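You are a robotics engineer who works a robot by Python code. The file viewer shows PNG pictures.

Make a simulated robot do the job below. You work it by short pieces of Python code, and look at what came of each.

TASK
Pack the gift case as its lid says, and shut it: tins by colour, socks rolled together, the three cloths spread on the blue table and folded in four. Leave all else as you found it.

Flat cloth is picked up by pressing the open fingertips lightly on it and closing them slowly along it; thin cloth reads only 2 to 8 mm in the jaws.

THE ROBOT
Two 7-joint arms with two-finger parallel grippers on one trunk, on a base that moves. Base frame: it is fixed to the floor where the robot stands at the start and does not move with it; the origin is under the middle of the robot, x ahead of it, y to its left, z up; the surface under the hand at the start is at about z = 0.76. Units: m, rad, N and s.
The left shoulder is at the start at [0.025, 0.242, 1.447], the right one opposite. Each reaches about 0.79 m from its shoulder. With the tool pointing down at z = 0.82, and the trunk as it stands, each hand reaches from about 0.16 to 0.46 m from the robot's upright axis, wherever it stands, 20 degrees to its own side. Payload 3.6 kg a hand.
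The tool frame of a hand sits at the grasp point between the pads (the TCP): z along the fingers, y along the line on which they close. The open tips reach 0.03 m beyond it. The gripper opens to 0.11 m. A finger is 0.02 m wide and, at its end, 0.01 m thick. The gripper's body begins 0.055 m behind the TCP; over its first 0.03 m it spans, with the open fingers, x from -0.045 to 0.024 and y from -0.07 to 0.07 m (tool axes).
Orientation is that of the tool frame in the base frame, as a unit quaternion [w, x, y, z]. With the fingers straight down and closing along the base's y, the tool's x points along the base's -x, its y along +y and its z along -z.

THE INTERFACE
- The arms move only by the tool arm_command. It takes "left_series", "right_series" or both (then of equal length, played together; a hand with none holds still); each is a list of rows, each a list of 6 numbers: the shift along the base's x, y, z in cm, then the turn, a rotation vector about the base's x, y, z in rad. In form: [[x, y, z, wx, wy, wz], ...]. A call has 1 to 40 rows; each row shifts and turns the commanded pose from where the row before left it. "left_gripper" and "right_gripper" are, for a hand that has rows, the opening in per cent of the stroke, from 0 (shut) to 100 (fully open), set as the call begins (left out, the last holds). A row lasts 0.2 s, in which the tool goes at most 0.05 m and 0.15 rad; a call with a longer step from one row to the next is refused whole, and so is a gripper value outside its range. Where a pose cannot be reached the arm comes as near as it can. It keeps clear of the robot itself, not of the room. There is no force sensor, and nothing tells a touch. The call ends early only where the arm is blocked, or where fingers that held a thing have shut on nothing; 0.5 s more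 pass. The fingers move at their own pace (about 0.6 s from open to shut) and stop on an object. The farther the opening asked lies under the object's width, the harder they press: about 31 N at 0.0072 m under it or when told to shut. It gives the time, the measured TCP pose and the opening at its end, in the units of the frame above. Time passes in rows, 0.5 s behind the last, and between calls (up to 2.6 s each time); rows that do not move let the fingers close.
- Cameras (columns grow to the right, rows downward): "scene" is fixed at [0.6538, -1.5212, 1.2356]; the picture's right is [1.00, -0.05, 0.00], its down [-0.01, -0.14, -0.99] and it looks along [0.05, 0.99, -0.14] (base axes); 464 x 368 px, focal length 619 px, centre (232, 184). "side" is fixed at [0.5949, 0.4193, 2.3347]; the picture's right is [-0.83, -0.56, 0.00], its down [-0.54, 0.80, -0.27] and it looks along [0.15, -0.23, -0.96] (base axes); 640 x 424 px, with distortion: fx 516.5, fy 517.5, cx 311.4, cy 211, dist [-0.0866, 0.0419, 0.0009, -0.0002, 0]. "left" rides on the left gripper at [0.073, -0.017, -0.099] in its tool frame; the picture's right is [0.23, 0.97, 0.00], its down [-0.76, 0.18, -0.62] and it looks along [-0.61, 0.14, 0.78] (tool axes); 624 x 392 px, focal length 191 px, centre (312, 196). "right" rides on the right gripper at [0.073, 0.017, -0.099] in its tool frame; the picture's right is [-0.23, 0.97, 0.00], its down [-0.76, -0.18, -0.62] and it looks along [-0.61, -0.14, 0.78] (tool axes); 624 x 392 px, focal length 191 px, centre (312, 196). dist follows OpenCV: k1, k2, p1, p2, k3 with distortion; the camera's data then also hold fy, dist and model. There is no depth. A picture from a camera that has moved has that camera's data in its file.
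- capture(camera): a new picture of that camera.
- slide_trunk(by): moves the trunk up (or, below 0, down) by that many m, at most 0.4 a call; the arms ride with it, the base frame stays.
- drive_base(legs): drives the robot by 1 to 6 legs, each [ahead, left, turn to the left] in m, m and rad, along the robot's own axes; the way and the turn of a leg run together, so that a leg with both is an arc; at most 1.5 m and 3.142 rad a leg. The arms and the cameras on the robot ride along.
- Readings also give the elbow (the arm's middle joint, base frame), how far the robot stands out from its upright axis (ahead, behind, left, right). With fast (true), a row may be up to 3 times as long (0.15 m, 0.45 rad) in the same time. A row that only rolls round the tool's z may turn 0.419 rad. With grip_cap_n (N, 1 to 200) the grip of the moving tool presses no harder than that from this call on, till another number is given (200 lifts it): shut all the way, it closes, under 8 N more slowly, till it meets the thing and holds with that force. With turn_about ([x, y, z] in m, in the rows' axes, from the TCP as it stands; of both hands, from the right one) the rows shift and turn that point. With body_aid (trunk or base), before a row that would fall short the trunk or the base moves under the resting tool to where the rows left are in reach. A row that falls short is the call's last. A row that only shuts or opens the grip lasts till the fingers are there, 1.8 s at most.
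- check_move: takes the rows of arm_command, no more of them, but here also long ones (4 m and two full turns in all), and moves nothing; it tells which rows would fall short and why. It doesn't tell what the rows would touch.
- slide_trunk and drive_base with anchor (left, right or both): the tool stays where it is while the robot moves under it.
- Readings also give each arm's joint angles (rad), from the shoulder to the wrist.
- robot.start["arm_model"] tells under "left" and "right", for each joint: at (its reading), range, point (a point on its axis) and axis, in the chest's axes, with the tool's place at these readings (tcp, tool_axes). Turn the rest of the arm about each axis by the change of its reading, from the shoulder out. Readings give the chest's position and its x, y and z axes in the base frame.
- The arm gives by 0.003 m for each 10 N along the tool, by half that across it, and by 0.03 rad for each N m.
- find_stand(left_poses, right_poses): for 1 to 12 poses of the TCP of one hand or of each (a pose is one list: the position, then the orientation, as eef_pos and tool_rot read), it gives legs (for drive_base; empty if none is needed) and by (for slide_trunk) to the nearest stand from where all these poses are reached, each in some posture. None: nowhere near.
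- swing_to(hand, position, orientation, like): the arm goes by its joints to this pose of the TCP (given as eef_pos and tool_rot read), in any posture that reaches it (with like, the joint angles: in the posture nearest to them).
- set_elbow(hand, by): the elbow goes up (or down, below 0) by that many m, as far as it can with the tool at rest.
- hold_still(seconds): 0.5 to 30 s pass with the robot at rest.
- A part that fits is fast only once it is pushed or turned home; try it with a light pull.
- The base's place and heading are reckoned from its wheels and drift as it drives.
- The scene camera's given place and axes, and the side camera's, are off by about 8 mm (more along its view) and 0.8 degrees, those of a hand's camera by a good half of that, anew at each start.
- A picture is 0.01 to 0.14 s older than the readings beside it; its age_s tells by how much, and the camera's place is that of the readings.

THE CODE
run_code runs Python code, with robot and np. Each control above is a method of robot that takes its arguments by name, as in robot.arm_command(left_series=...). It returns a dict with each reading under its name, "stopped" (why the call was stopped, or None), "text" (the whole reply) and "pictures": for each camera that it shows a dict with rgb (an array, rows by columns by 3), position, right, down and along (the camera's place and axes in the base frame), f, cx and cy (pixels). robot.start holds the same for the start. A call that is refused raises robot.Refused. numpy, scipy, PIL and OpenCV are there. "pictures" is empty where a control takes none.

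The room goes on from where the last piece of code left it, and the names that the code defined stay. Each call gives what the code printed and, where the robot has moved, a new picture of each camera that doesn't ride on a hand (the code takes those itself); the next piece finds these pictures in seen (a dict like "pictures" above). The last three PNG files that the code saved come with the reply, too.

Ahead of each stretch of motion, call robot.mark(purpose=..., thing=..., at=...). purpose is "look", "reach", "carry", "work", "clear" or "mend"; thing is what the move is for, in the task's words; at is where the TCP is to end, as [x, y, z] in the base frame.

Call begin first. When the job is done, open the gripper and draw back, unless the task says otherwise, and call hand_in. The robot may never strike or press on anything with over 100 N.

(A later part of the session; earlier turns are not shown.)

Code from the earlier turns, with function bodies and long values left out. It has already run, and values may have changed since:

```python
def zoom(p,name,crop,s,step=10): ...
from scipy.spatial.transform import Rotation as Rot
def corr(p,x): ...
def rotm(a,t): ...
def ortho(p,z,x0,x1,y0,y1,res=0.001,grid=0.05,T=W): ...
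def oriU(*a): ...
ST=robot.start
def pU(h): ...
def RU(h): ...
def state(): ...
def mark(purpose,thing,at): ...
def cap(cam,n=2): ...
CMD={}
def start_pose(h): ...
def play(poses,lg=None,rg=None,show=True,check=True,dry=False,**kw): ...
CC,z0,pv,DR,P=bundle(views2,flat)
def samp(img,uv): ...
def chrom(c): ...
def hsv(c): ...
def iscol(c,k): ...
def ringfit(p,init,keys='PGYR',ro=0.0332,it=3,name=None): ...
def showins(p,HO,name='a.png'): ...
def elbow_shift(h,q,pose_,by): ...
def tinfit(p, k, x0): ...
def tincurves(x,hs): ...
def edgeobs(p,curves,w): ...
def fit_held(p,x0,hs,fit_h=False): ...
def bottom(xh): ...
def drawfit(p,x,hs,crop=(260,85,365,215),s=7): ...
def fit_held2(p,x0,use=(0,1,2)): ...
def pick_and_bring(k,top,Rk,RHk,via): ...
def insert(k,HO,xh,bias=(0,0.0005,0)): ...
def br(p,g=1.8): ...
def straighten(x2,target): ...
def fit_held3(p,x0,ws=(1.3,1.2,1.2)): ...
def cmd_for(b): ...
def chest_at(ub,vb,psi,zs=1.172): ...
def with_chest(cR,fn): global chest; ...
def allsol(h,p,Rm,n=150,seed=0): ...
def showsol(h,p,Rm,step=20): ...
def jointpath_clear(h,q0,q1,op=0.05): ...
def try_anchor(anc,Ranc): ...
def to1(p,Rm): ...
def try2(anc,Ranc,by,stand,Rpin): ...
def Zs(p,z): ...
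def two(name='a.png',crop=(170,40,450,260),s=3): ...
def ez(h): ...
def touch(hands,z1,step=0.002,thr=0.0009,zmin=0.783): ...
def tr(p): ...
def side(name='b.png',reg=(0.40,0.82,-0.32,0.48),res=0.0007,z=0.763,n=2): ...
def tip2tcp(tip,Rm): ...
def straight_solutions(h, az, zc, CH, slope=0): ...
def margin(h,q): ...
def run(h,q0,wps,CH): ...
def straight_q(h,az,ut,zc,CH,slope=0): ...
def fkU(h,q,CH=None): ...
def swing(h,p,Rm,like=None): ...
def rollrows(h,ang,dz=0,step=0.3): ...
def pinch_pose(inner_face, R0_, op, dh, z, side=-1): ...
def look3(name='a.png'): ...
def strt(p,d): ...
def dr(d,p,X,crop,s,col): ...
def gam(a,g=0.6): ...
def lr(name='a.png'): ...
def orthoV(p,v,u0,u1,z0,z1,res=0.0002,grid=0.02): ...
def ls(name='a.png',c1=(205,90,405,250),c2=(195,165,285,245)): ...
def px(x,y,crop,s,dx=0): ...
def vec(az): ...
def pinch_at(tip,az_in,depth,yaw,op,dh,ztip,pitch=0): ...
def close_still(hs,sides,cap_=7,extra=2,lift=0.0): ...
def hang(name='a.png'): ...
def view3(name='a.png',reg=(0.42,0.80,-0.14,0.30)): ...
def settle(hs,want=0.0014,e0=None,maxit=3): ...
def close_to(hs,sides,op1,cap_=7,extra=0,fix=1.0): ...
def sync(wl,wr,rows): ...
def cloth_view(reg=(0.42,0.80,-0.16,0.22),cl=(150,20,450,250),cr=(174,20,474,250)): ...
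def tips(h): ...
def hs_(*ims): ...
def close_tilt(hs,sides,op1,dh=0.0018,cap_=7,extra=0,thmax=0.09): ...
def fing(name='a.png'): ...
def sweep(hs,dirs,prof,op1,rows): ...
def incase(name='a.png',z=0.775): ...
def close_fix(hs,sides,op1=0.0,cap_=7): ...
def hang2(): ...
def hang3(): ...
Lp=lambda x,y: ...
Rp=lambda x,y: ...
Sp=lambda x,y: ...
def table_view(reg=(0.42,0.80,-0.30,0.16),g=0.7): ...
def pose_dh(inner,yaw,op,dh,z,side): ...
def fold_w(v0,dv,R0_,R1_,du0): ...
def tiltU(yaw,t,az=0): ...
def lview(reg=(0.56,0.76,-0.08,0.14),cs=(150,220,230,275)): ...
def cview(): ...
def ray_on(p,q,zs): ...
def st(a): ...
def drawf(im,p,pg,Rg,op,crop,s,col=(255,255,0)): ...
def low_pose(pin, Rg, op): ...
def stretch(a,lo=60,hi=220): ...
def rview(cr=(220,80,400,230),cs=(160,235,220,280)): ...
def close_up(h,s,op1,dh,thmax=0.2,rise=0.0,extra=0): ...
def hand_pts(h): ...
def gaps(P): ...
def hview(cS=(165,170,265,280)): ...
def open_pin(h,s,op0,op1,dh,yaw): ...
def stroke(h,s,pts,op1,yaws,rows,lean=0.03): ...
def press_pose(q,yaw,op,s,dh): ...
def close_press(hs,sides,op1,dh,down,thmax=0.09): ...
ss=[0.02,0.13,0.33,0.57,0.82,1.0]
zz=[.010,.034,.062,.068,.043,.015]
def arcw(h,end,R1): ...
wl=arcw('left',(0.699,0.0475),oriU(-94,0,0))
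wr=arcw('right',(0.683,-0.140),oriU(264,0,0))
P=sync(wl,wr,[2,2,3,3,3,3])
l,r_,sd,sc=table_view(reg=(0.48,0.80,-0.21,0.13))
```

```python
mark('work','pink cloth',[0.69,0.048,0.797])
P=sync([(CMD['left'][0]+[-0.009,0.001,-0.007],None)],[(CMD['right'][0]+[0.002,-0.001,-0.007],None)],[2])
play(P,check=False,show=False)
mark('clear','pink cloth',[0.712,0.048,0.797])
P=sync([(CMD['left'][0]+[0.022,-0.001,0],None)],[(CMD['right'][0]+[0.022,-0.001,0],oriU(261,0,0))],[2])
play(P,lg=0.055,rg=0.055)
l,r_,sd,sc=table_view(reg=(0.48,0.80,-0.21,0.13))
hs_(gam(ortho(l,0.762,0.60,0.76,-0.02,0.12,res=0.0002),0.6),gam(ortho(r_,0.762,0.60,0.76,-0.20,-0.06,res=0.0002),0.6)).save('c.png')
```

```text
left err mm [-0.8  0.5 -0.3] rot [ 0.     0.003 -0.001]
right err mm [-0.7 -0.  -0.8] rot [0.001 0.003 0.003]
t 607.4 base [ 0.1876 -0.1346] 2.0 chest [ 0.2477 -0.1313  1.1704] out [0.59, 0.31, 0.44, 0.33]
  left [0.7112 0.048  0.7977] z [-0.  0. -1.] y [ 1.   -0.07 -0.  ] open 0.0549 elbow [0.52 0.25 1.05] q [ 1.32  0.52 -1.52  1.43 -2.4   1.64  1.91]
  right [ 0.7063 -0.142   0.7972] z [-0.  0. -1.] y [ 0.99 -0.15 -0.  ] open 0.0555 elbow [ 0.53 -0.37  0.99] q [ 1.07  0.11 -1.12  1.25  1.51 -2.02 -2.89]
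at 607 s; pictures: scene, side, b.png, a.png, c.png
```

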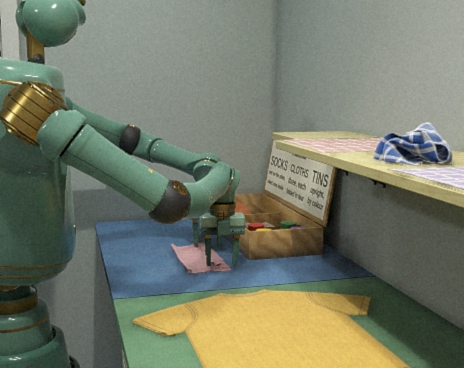

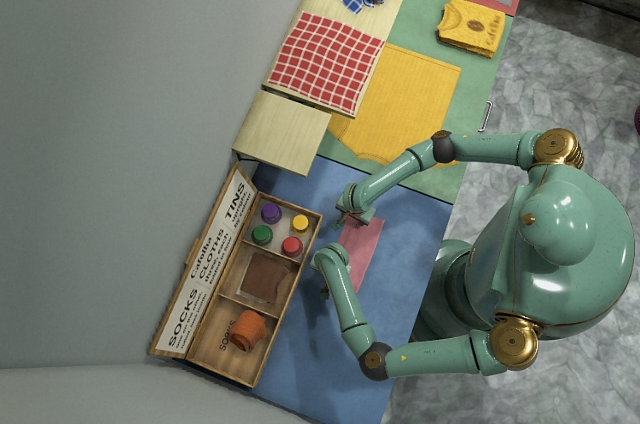

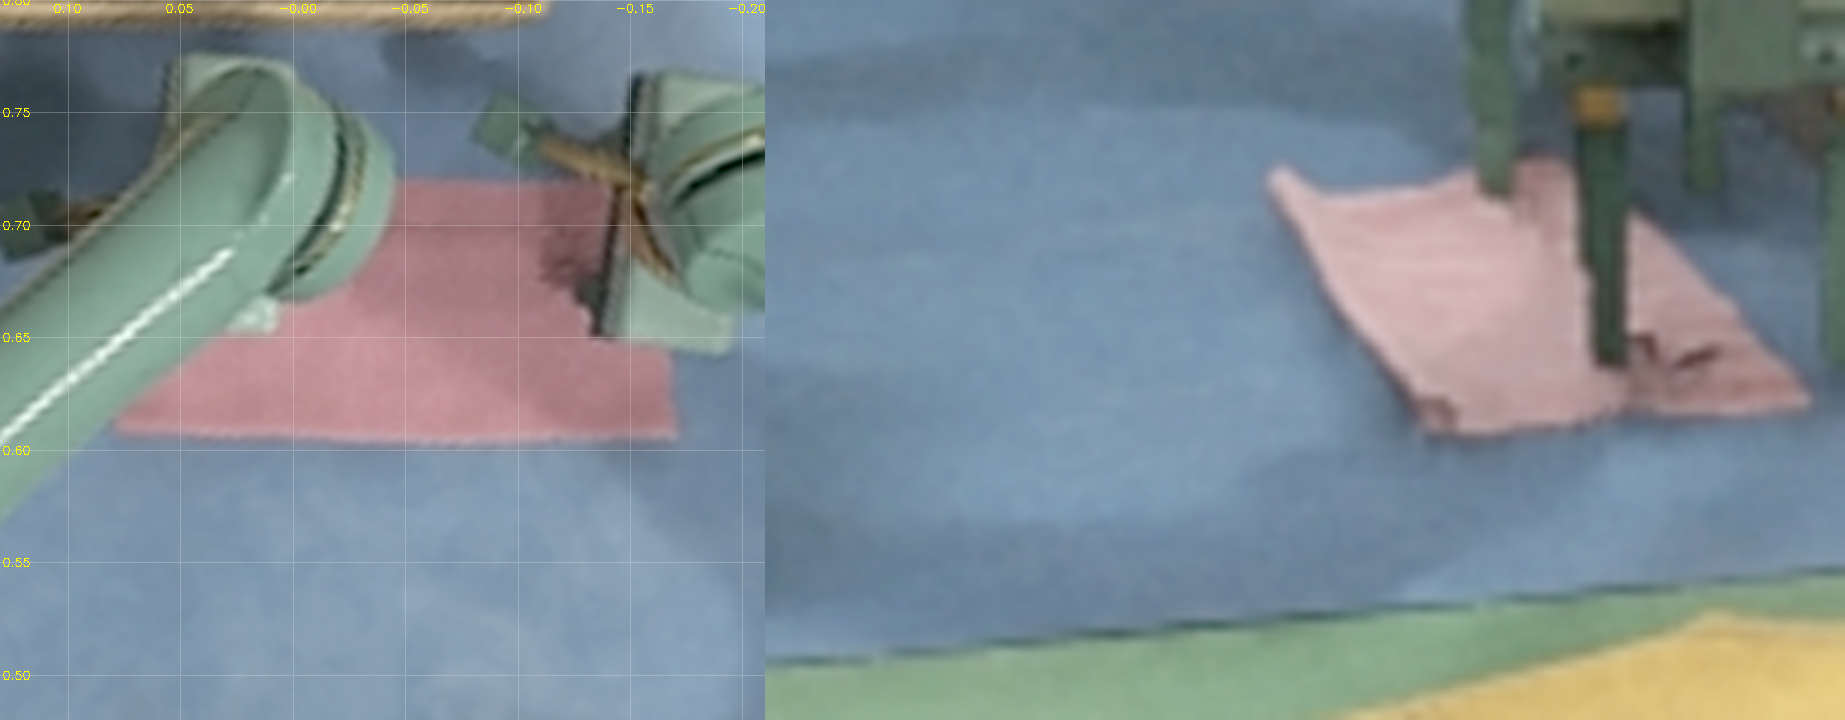

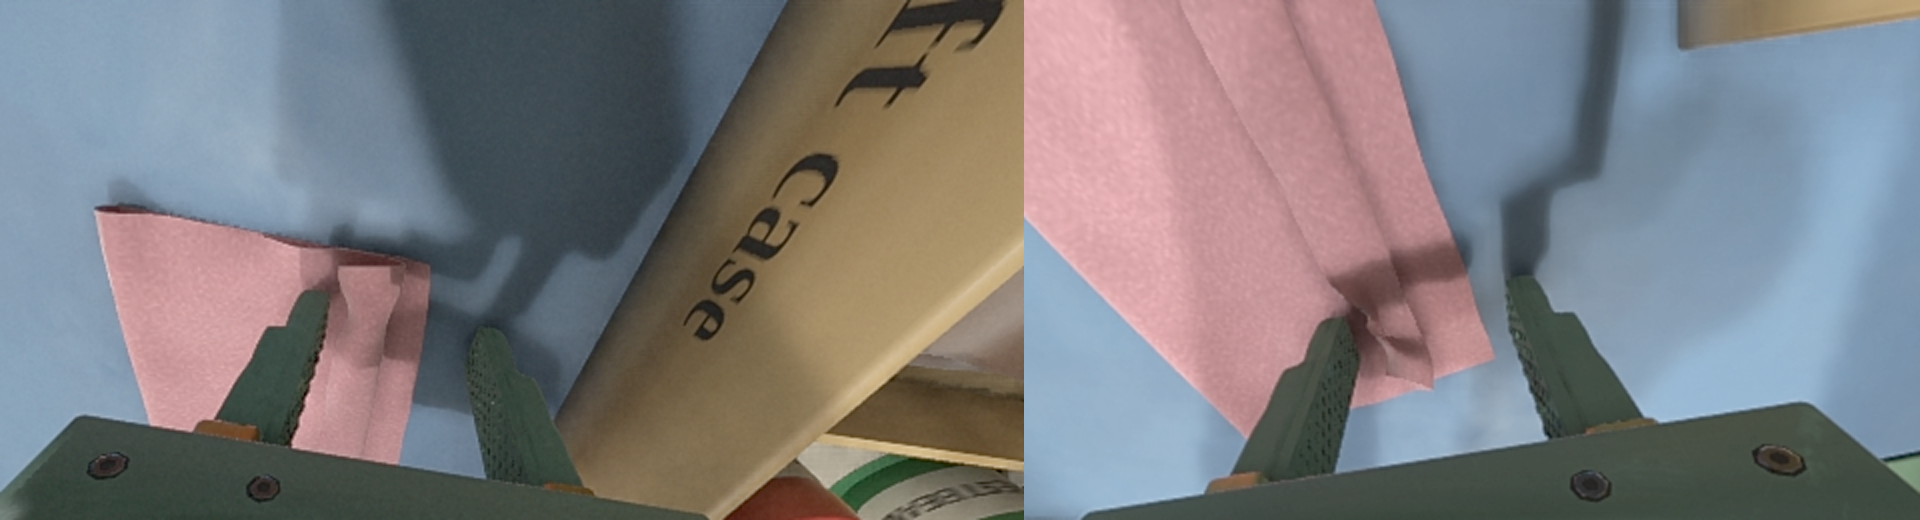

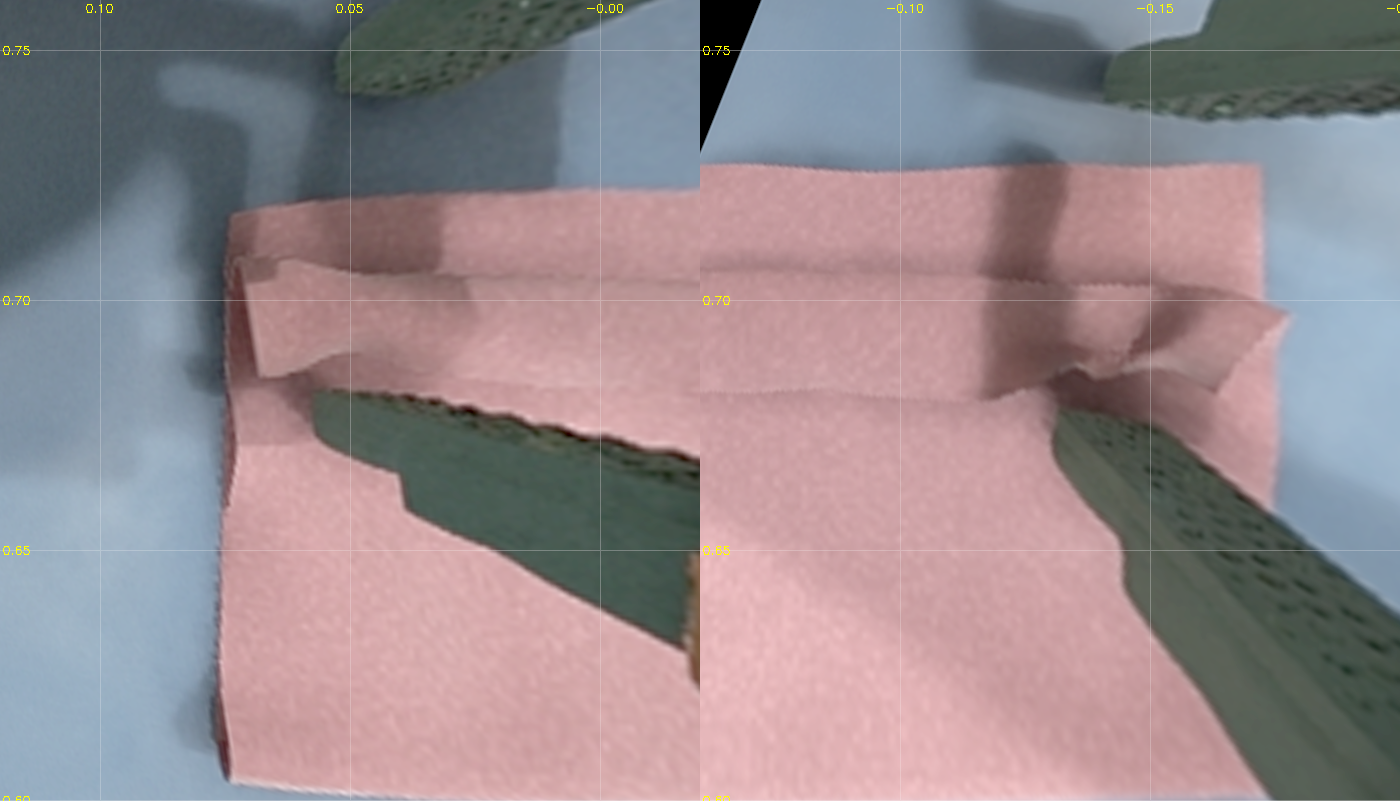

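```python
def stroke2(h,s,prof,op1,yaws,leans,rows):
    p,Rm=start_pose(h); op0=ST[h+'_opening']; I0=p+Rm@np.array([0,s*op0/2,0.03])
    T=np.r_[0,np.cumsum(rows)]; Q=I0+np.vstack([[0,0,0],prof]); P=[]
    for i in range(1,T[-1]+1):
        q=np.array([np.interp(i,T,Q[:,k]) for k in range(3)]); op=max(op0-0.00264*i,op1)
        R1=oriU(np.interp(i,T,yaws),0,0)@rotm([1,0,0],s*np.interp(i,T,leans)); P.append((q-R1@np.array([0,s*op/2,0.03]),R1))
    return P
prof=[(0.005,0,0.0),(0.009,0,0.004),(0.014,0,0.008),(0.023,0,0.011)]
P={'left':stroke2('left',-1,prof,0.04,[-94]*5,[0,0.04,0.08,0.12,0.15],[2,1,1,2]),
   'right':stroke2('right',-1,prof,0.04,[261]*5,[0,0.04,0.08,0.12,0.15],[2,1,1,2])}
mark('work','pink cloth',P['left'][-1][0])
play(P,lg=0.04,rg=0.04,grip_cap_n=7)
l,r_,sd,sc=table_view(reg=(0.48,0.80,-0.21,0.13))
hs_(gam(ortho(l,0.762,0.60,0.76,-0.02,0.12,res=0.0002),0.6),gam(ortho(r_,0.762,0.60,0.76,-0.20,-0.06,res=0.0002),0.6)).save('c.png')
```

```text
left err mm [-0.6  0.4 -1.2] rot [-0.006  0.002  0.   ]
right err mm [-0.3 -0.1 -1.2] rot [0.001 0.004 0.002]
t 609.1 base [ 0.1876 -0.1346] 2.0 chest [ 0.2474 -0.1314  1.1706] out [0.59, 0.31, 0.45, 0.33]
  left [0.7222 0.0488 0.8105] z [ 0.15 -0.02 -0.99] y [ 0.99 -0.07  0.15] open 0.0399 elbow [0.51 0.27 1.06] q [ 1.33  0.58 -1.52  1.54 -2.47  1.54  2.03]
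  right [ 0.7174 -0.1402  0.8105] z [ 0.14 -0.02 -0.99] y [ 0.98 -0.15  0.15] open 0.0405 elbow [ 0.53 -0.38  0.98] q [ 1.07  0.13 -1.13  1.34  1.38 -2.   -2.85]
at 609 s; pictures: scene, side, b.png, a.png, c.png
```

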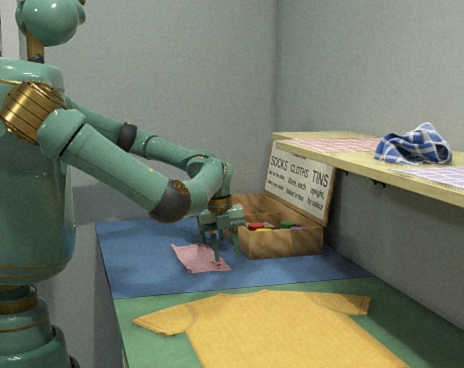

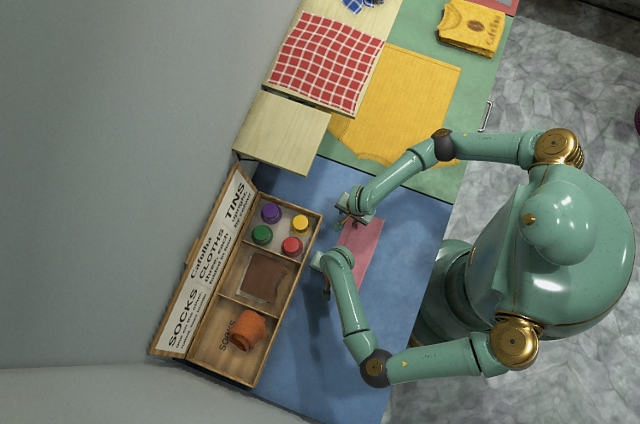

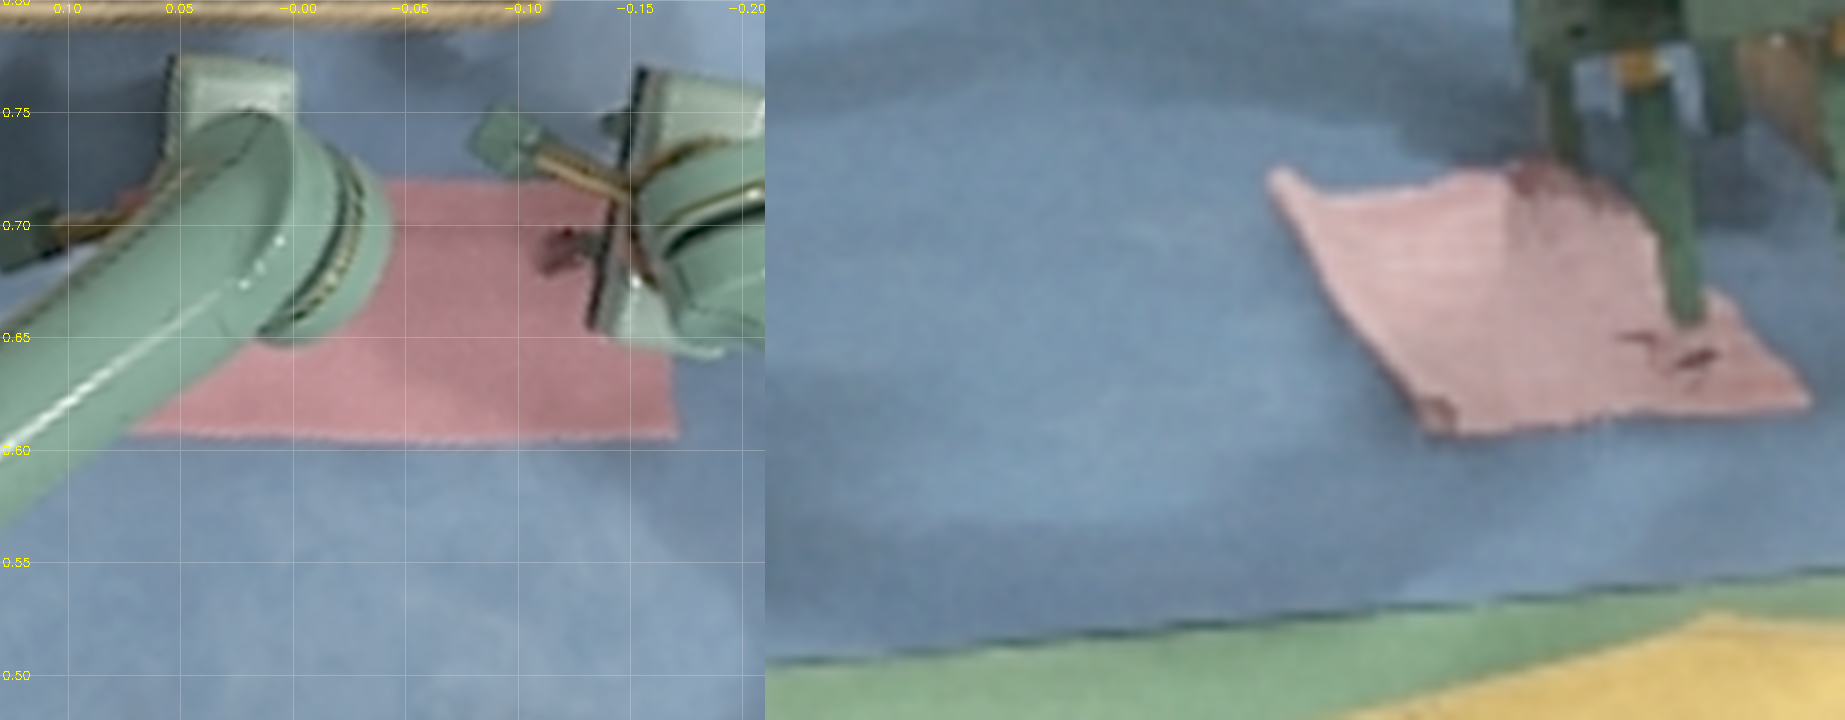

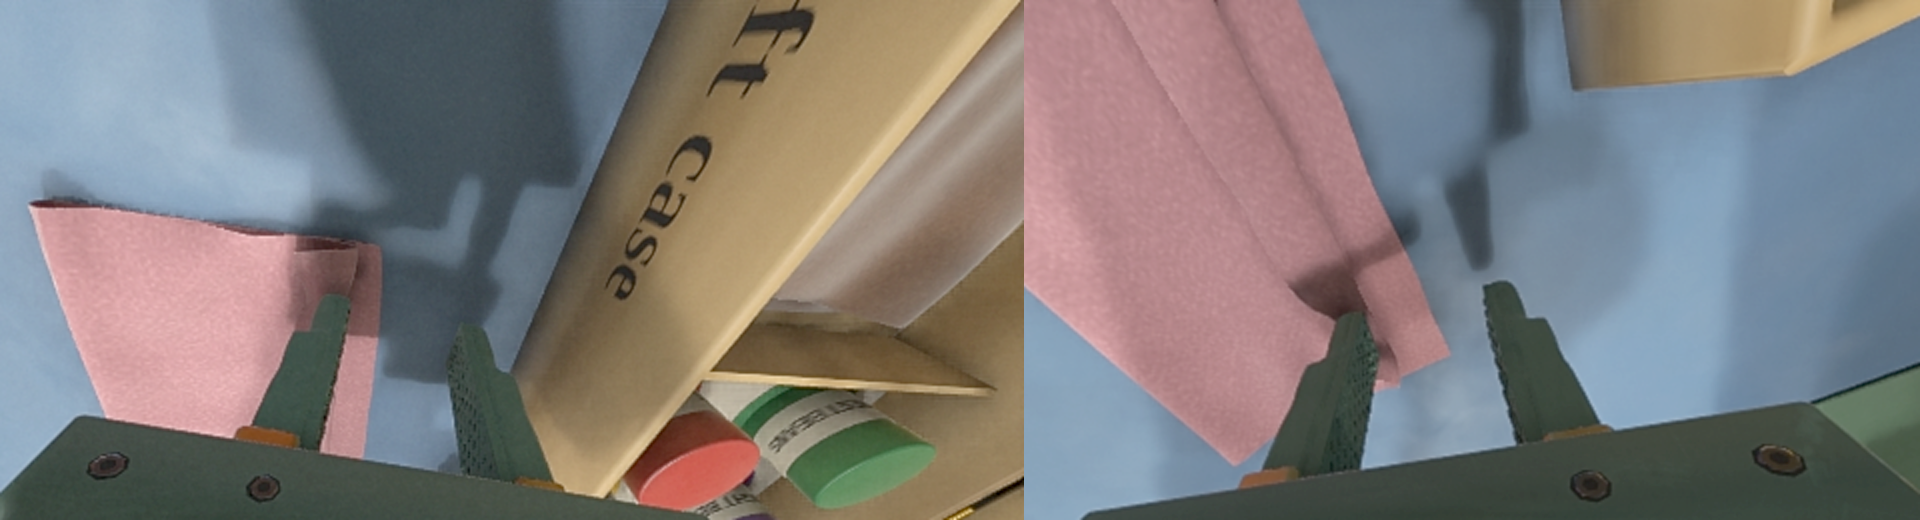

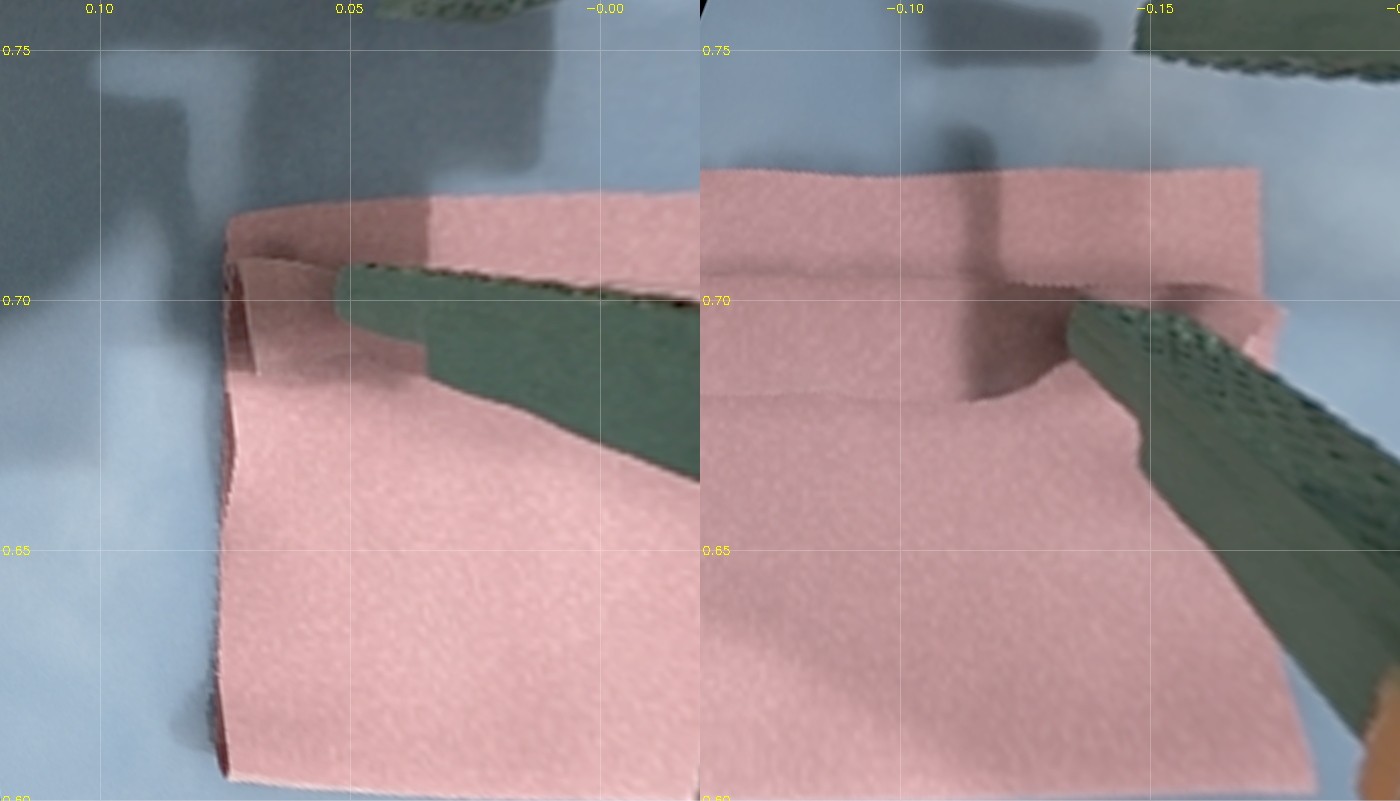

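```python
def tip_pose(q,yaw,op,s,lean):
    R1=oriU(yaw,0,0)@rotm([1,0,0],s*lean); return np.array(q)-R1@np.array([0,s*op/2,0.03]),R1
pl,Rl=tip_pose((0.676,0.045,0.7630),-92,0.04,-1,0.0)
pr,Rr=tip_pose((0.674,-0.133,0.7620),263,0.04,-1,0.0)
mark('mend','pink cloth',pl)
P=sync([(pl+[0,0,0.012],Rl),(pl,Rl)],[(pr+[0,0,0.012],Rr),(pr,Rr)],[2,2]); print(gaps(P))
play(P)
l=corr(cap('left',3),CC['left']); r_=corr(cap('right',3),CC['right']); sc=corr(cap('scene',6),CC['scene'])
hs_(gam(zoom(l,None,(230,80,370,210),6),0.8),gam(zoom(r_,None,(230,80,370,210),6),0.8)).save('a.png')
hs_(gam(zoom(sc,None,(165,232,245,280),18),0.7)).save('b.png')
```

```text
[0.039, 0.036, 0.036, 0.036]
left err mm [-0.7  0.4  0.1] rot [-0.001  0.002 -0.003]
right err mm [-0.4  0.2 -0.4] rot [ 0.002  0.001 -0.004]
t 610.3 base [ 0.1876 -0.1346] 2.0 chest [ 0.2474 -0.1315  1.1706] out [0.57, 0.31, 0.44, 0.32]
  left [0.6952 0.0447 0.7931] z [-0. -0. -1.] y [ 1.   -0.04 -0.  ] open 0.0399 elbow [0.51 0.26 1.05] q [ 1.32  0.55 -1.55  1.5  -2.4   1.62  2.  ]
  right [ 0.6934 -0.1352  0.7916] z [-0.  0. -1.] y [ 0.99 -0.13 -0.  ] open 0.0405 elbow [ 0.52 -0.37  0.98] q [ 1.04  0.11 -1.12  1.29  1.49 -2.03 -2.88]
at 610 s; pictures: scene, side, a.png, b.png
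```

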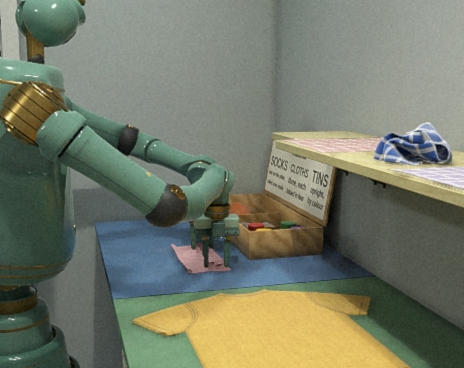

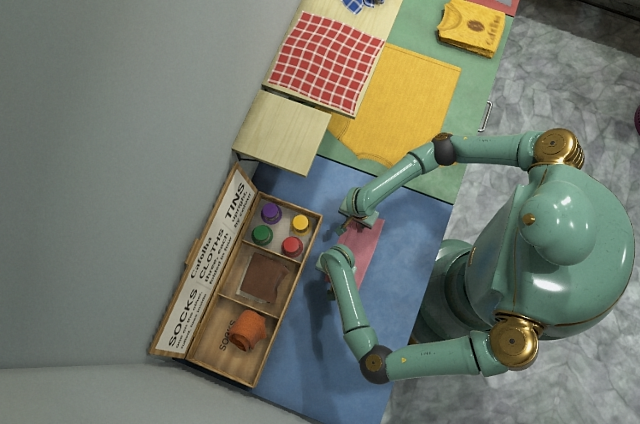

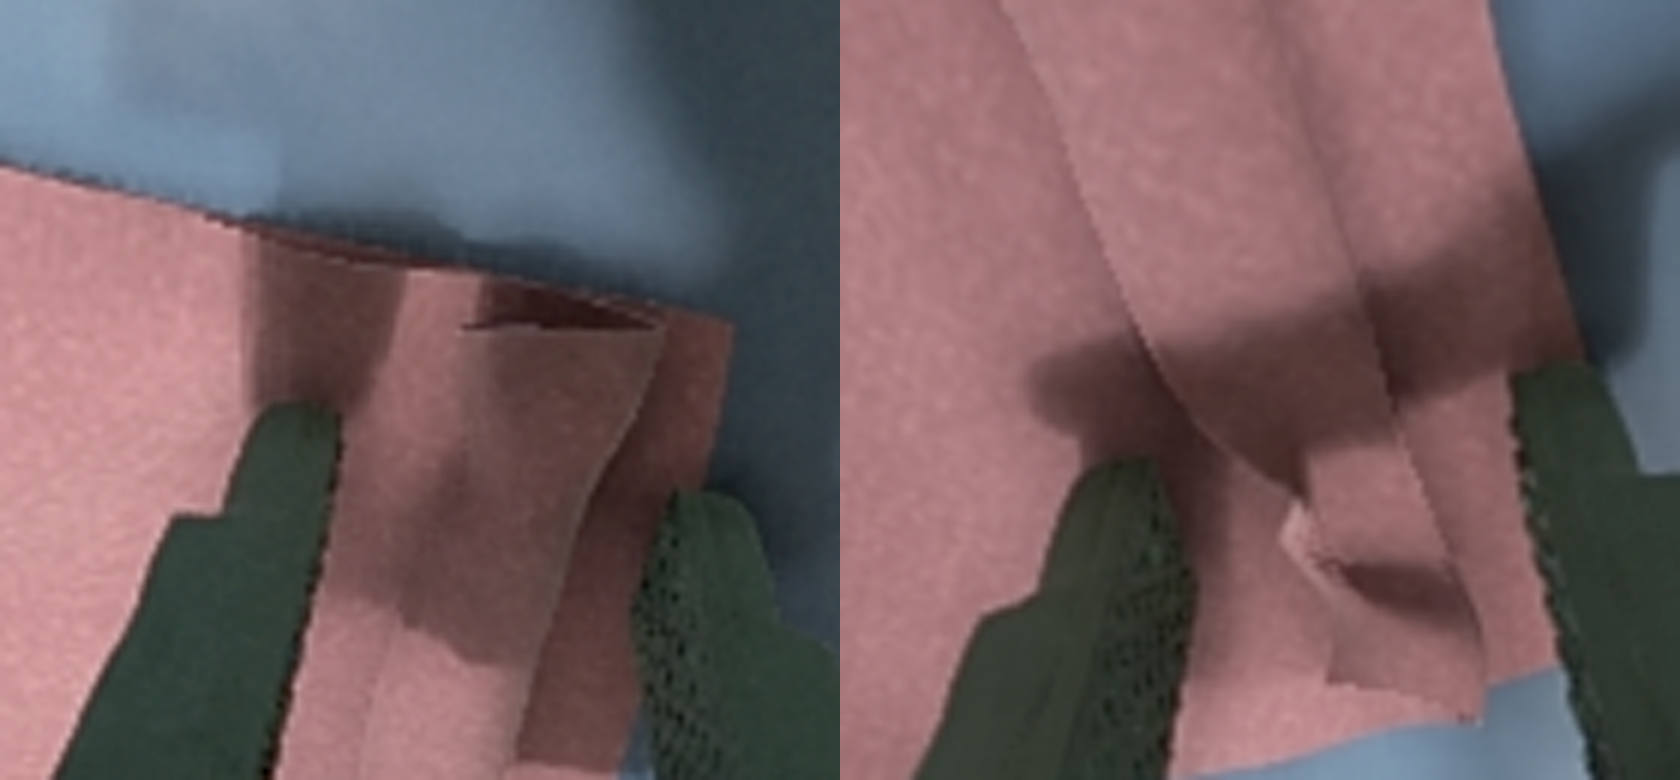

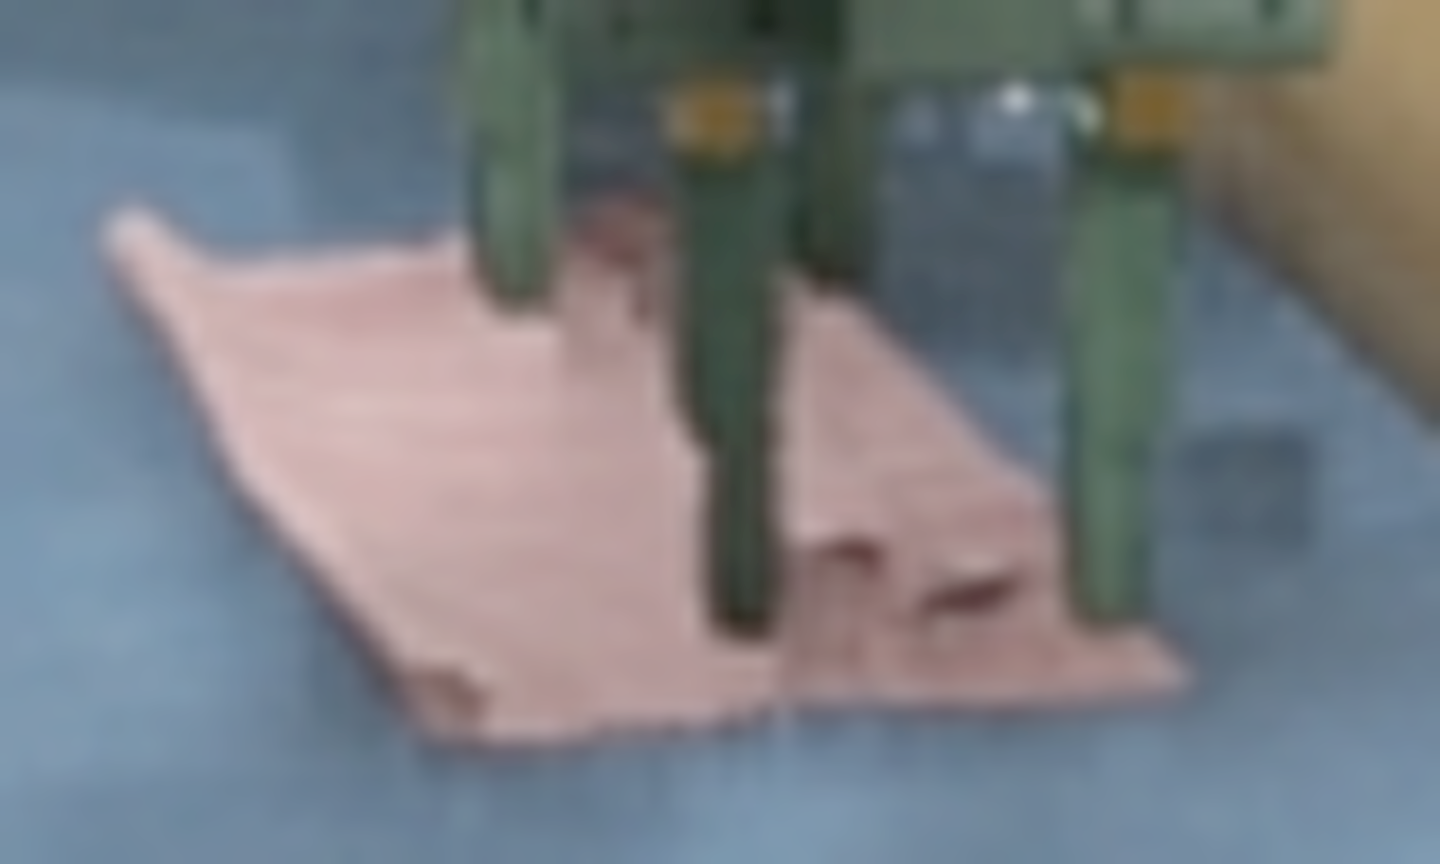

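```python
mark('mend','pink cloth',pl+[0.013,0,0.001])
P=sync([(pl+[0.002,0,0.0009],Rl),(pl+[0.013,0,0.0009],Rl)],[(pr+[0.002,0,0.0011],Rr),(pr+[0.013,0,0.0011],oriU(262,0,0))],[1,2])
play(P)
l=corr(cap('left',3),CC['left']); r_=corr(cap('right',3),CC['right']); sc=corr(cap('scene',6),CC['scene'])
hs_(gam(zoom(l,None,(230,80,370,210),6),0.8),gam(zoom(r_,None,(230,80,370,210),6),0.8)).save('a.png')
hs_(gam(zoom(sc,None,(165,232,245,280),18),0.7)).save('b.png')
hs_(gam(ortho(l,0.762,0.60,0.76,-0.02,0.12,res=0.0002),0.6),gam(ortho(r_,0.762,0.60,0.76,-0.20,-0.06,res=0.0002),0.6)).save('c.png')
```

```text
left err mm [ 0.2  0.9 -0.4] rot [-0.001  0.002 -0.003]
right err mm [-0.4  0.1 -1.3] rot [ 0.001  0.006 -0.   ]
t 611.2 base [ 0.1876 -0.1346] 2.0 chest [ 0.2479 -0.1311  1.1705] out [0.58, 0.31, 0.44, 0.32]
  left [0.7092 0.0452 0.7935] z [-0. -0. -1.] y [ 1.   -0.04 -0.  ] open 0.0399 elbow [0.52 0.25 1.06] q [ 1.33  0.52 -1.54  1.44 -2.39  1.62  1.96]
  right [ 0.7065 -0.1353  0.7918] z [-0.01  0.   -1.  ] y [ 0.99 -0.14 -0.01] open 0.0405 elbow [ 0.53 -0.36  0.98] q [ 1.06  0.08 -1.11  1.22  1.48 -2.01 -2.92]
at 611 s; pictures: scene, side, a.png, b.png, c.png
```

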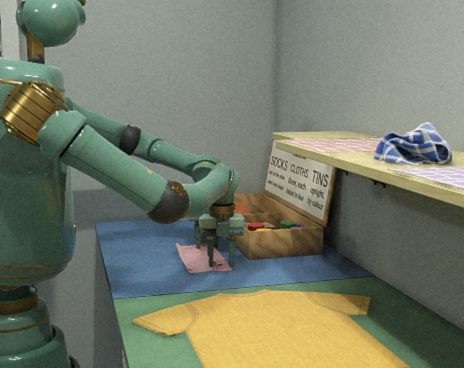

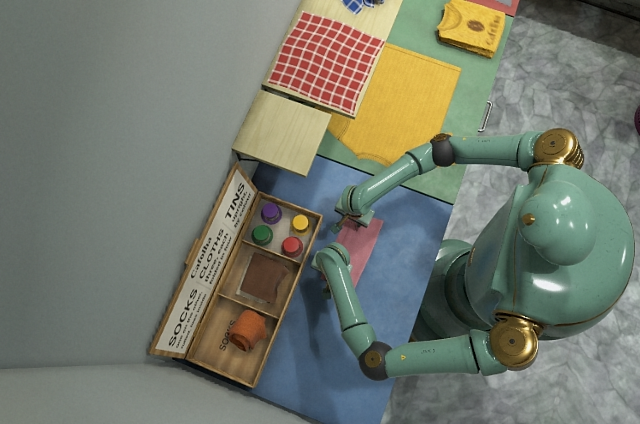

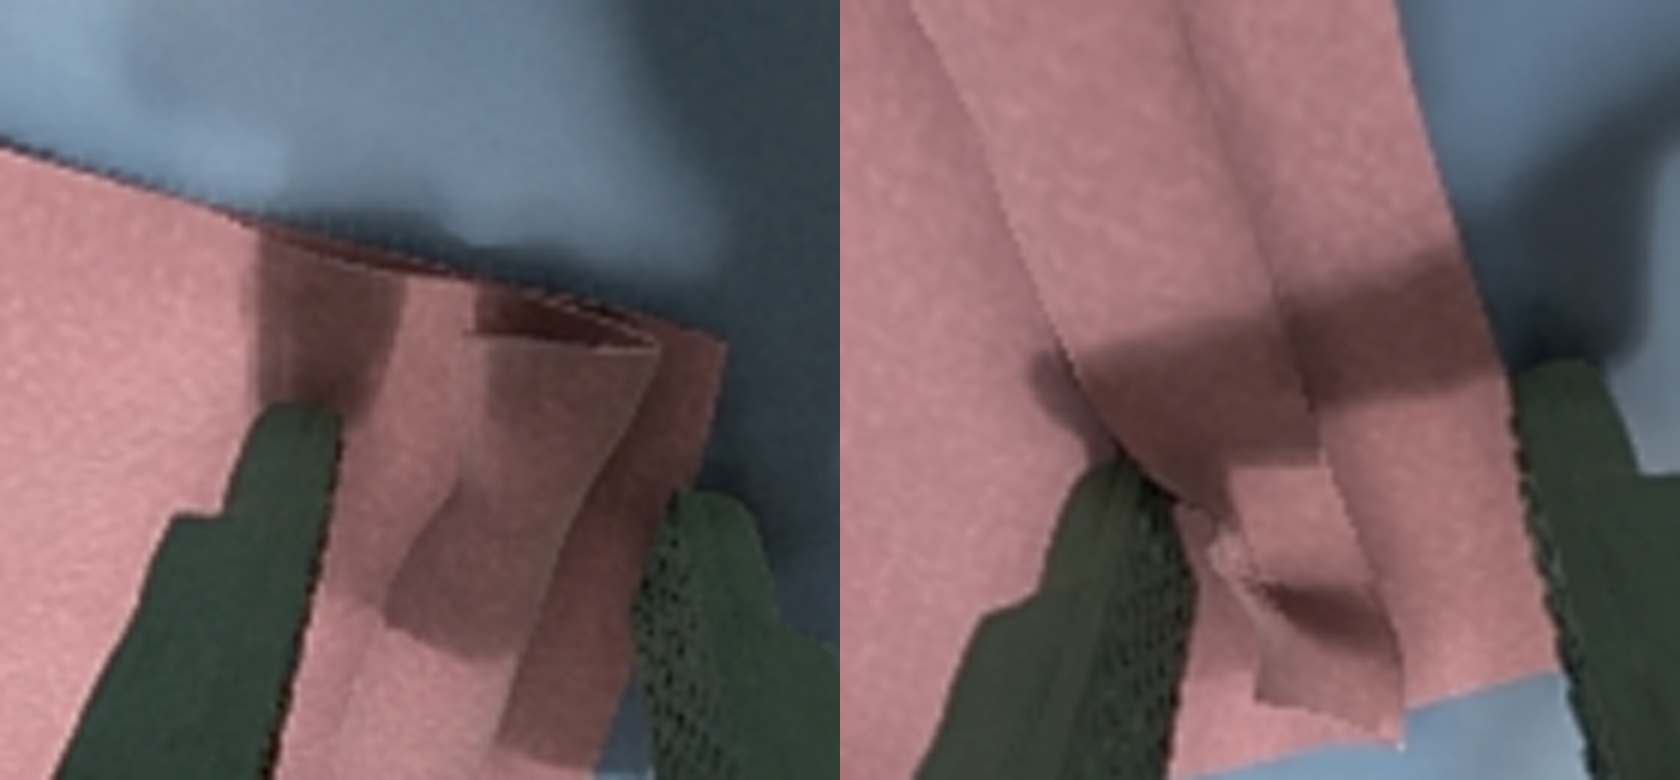

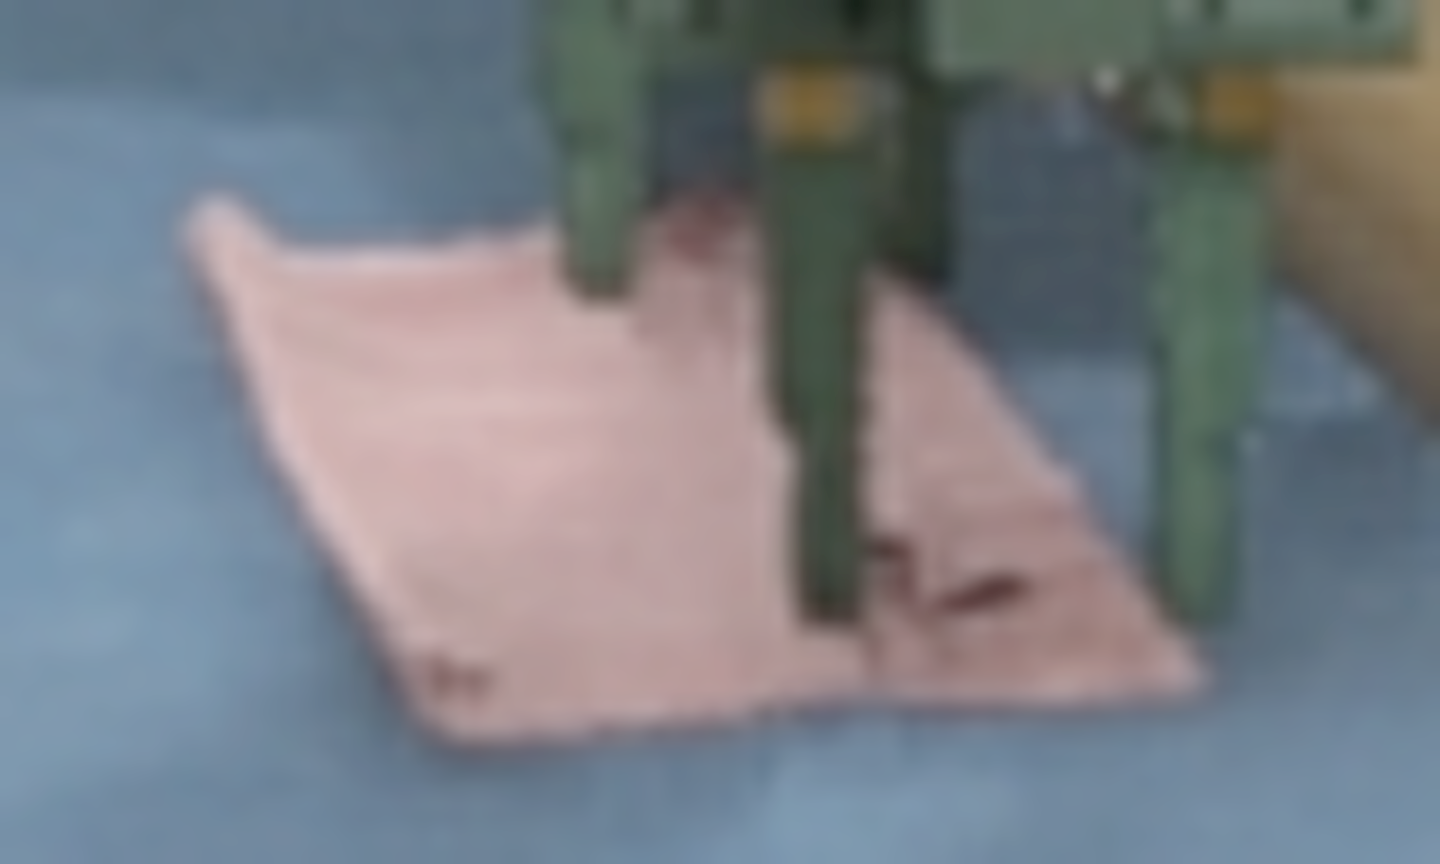

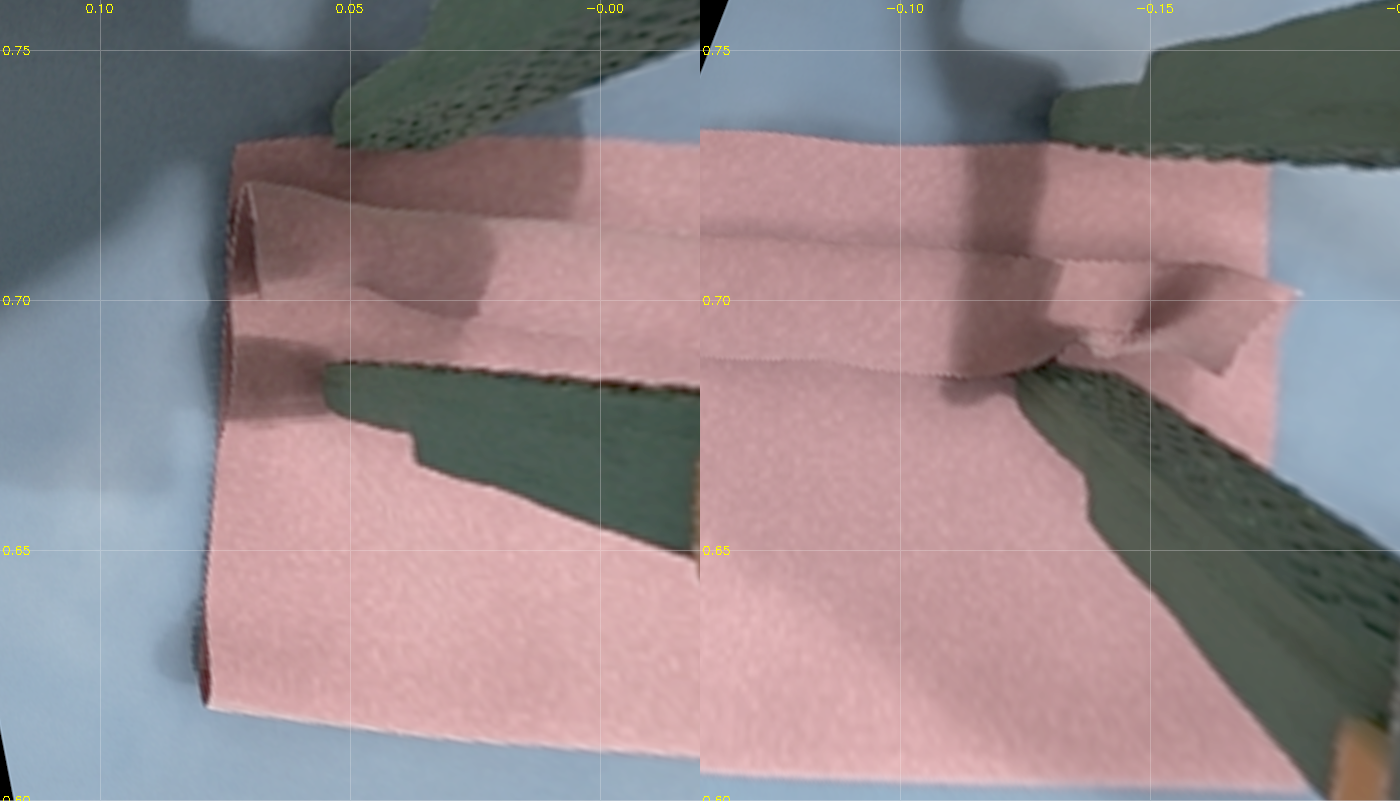

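```python
pl,Rl=tip_pose((0.6885,0.051,0.7610),-93,0.013,-1,0.008)
pr,Rr=tip_pose((0.6775,-0.135,0.7605),264,0.013,-1,0.008)
mark('mend','pink cloth',pl)
P=sync([(CMD['left'][0]+[-0.002,0,0.018],None)],[(CMD['right'][0]+[-0.005,0,0.018],None)],[1])
play(P,check=False,show=False)
P=sync([(pl+[0,0,0.02],Rl),(pl+[0,0,0.008],Rl),(pl,Rl)],[(pr+[0,0,0.02],Rr),(pr+[0,0,0.008],Rr),(pr,Rr)],[2,1,2]); print(gaps(P))
play(P,lg=0.013,rg=0.013,grip_cap_n=20)
settle(['left','right'],want=0.0022,e0={'left':-0.0005,'right':-0.001})
def two():
    l=corr(cap('left',3),CC['left']); r_=corr(cap('right',3),CC['right']); sc=corr(cap('scene',6),CC['scene'])
    hs_(gam(zoom(l,None,(240,80,380,210),6),0.8),gam(zoom(r_,None,(240,80,380,210),6),0.8)).save('a.png')
    hs_(gam(zoom(sc,None,(165,232,245,280),14),0.7)).save('b.png')
    hs_(gam(ortho(l,0.762,0.60,0.76,-0.02,0.12,res=0.0002),0.6),gam(ortho(r_,0.762,0.60,0.76,-0.20,-0.06,res=0.0002),0.6)).save('c.png')
    return l,r_,sc
_=two(); print([RU(h)[2,1].round(4) for h in ('left','right')])
```

```text
[0.039, 0.042, 0.042, 0.042, 0.042]
left err mm [0.2 0.6 2.4] rot [-0.001 -0.006 -0.001]
right err mm [0.3 0.1 1.4] rot [-0.001 -0.     0.   ]
t 613.2 base [ 0.1876 -0.1346] 2.0 chest [ 0.2469 -0.1315  1.1709] out [0.57, 0.31, 0.45, 0.33]
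  left [0.6949 0.0512 0.7935] z [ 0.01 -0.   -1.  ] y [ 1.   -0.05  0.01] open 0.0123 elbow [0.51 0.26 1.05] q [ 1.31  0.57 -1.54  1.52 -2.41  1.61  1.99]
  right [ 0.684  -0.1355  0.792 ] z [ 0.01 -0.   -1.  ] y [ 0.99 -0.1   0.01] open 0.0108 elbow [ 0.52 -0.38  0.97] q [ 1.03  0.12 -1.14  1.34  1.49 -2.05 -2.87]
give mm {'left': np.float64(2.9), 'right': np.float64(2.4)}
[np.float64(0.0141), np.float64(0.0085)]
at 613 s; pictures: scene, side, a.png, b.png, c.png
```

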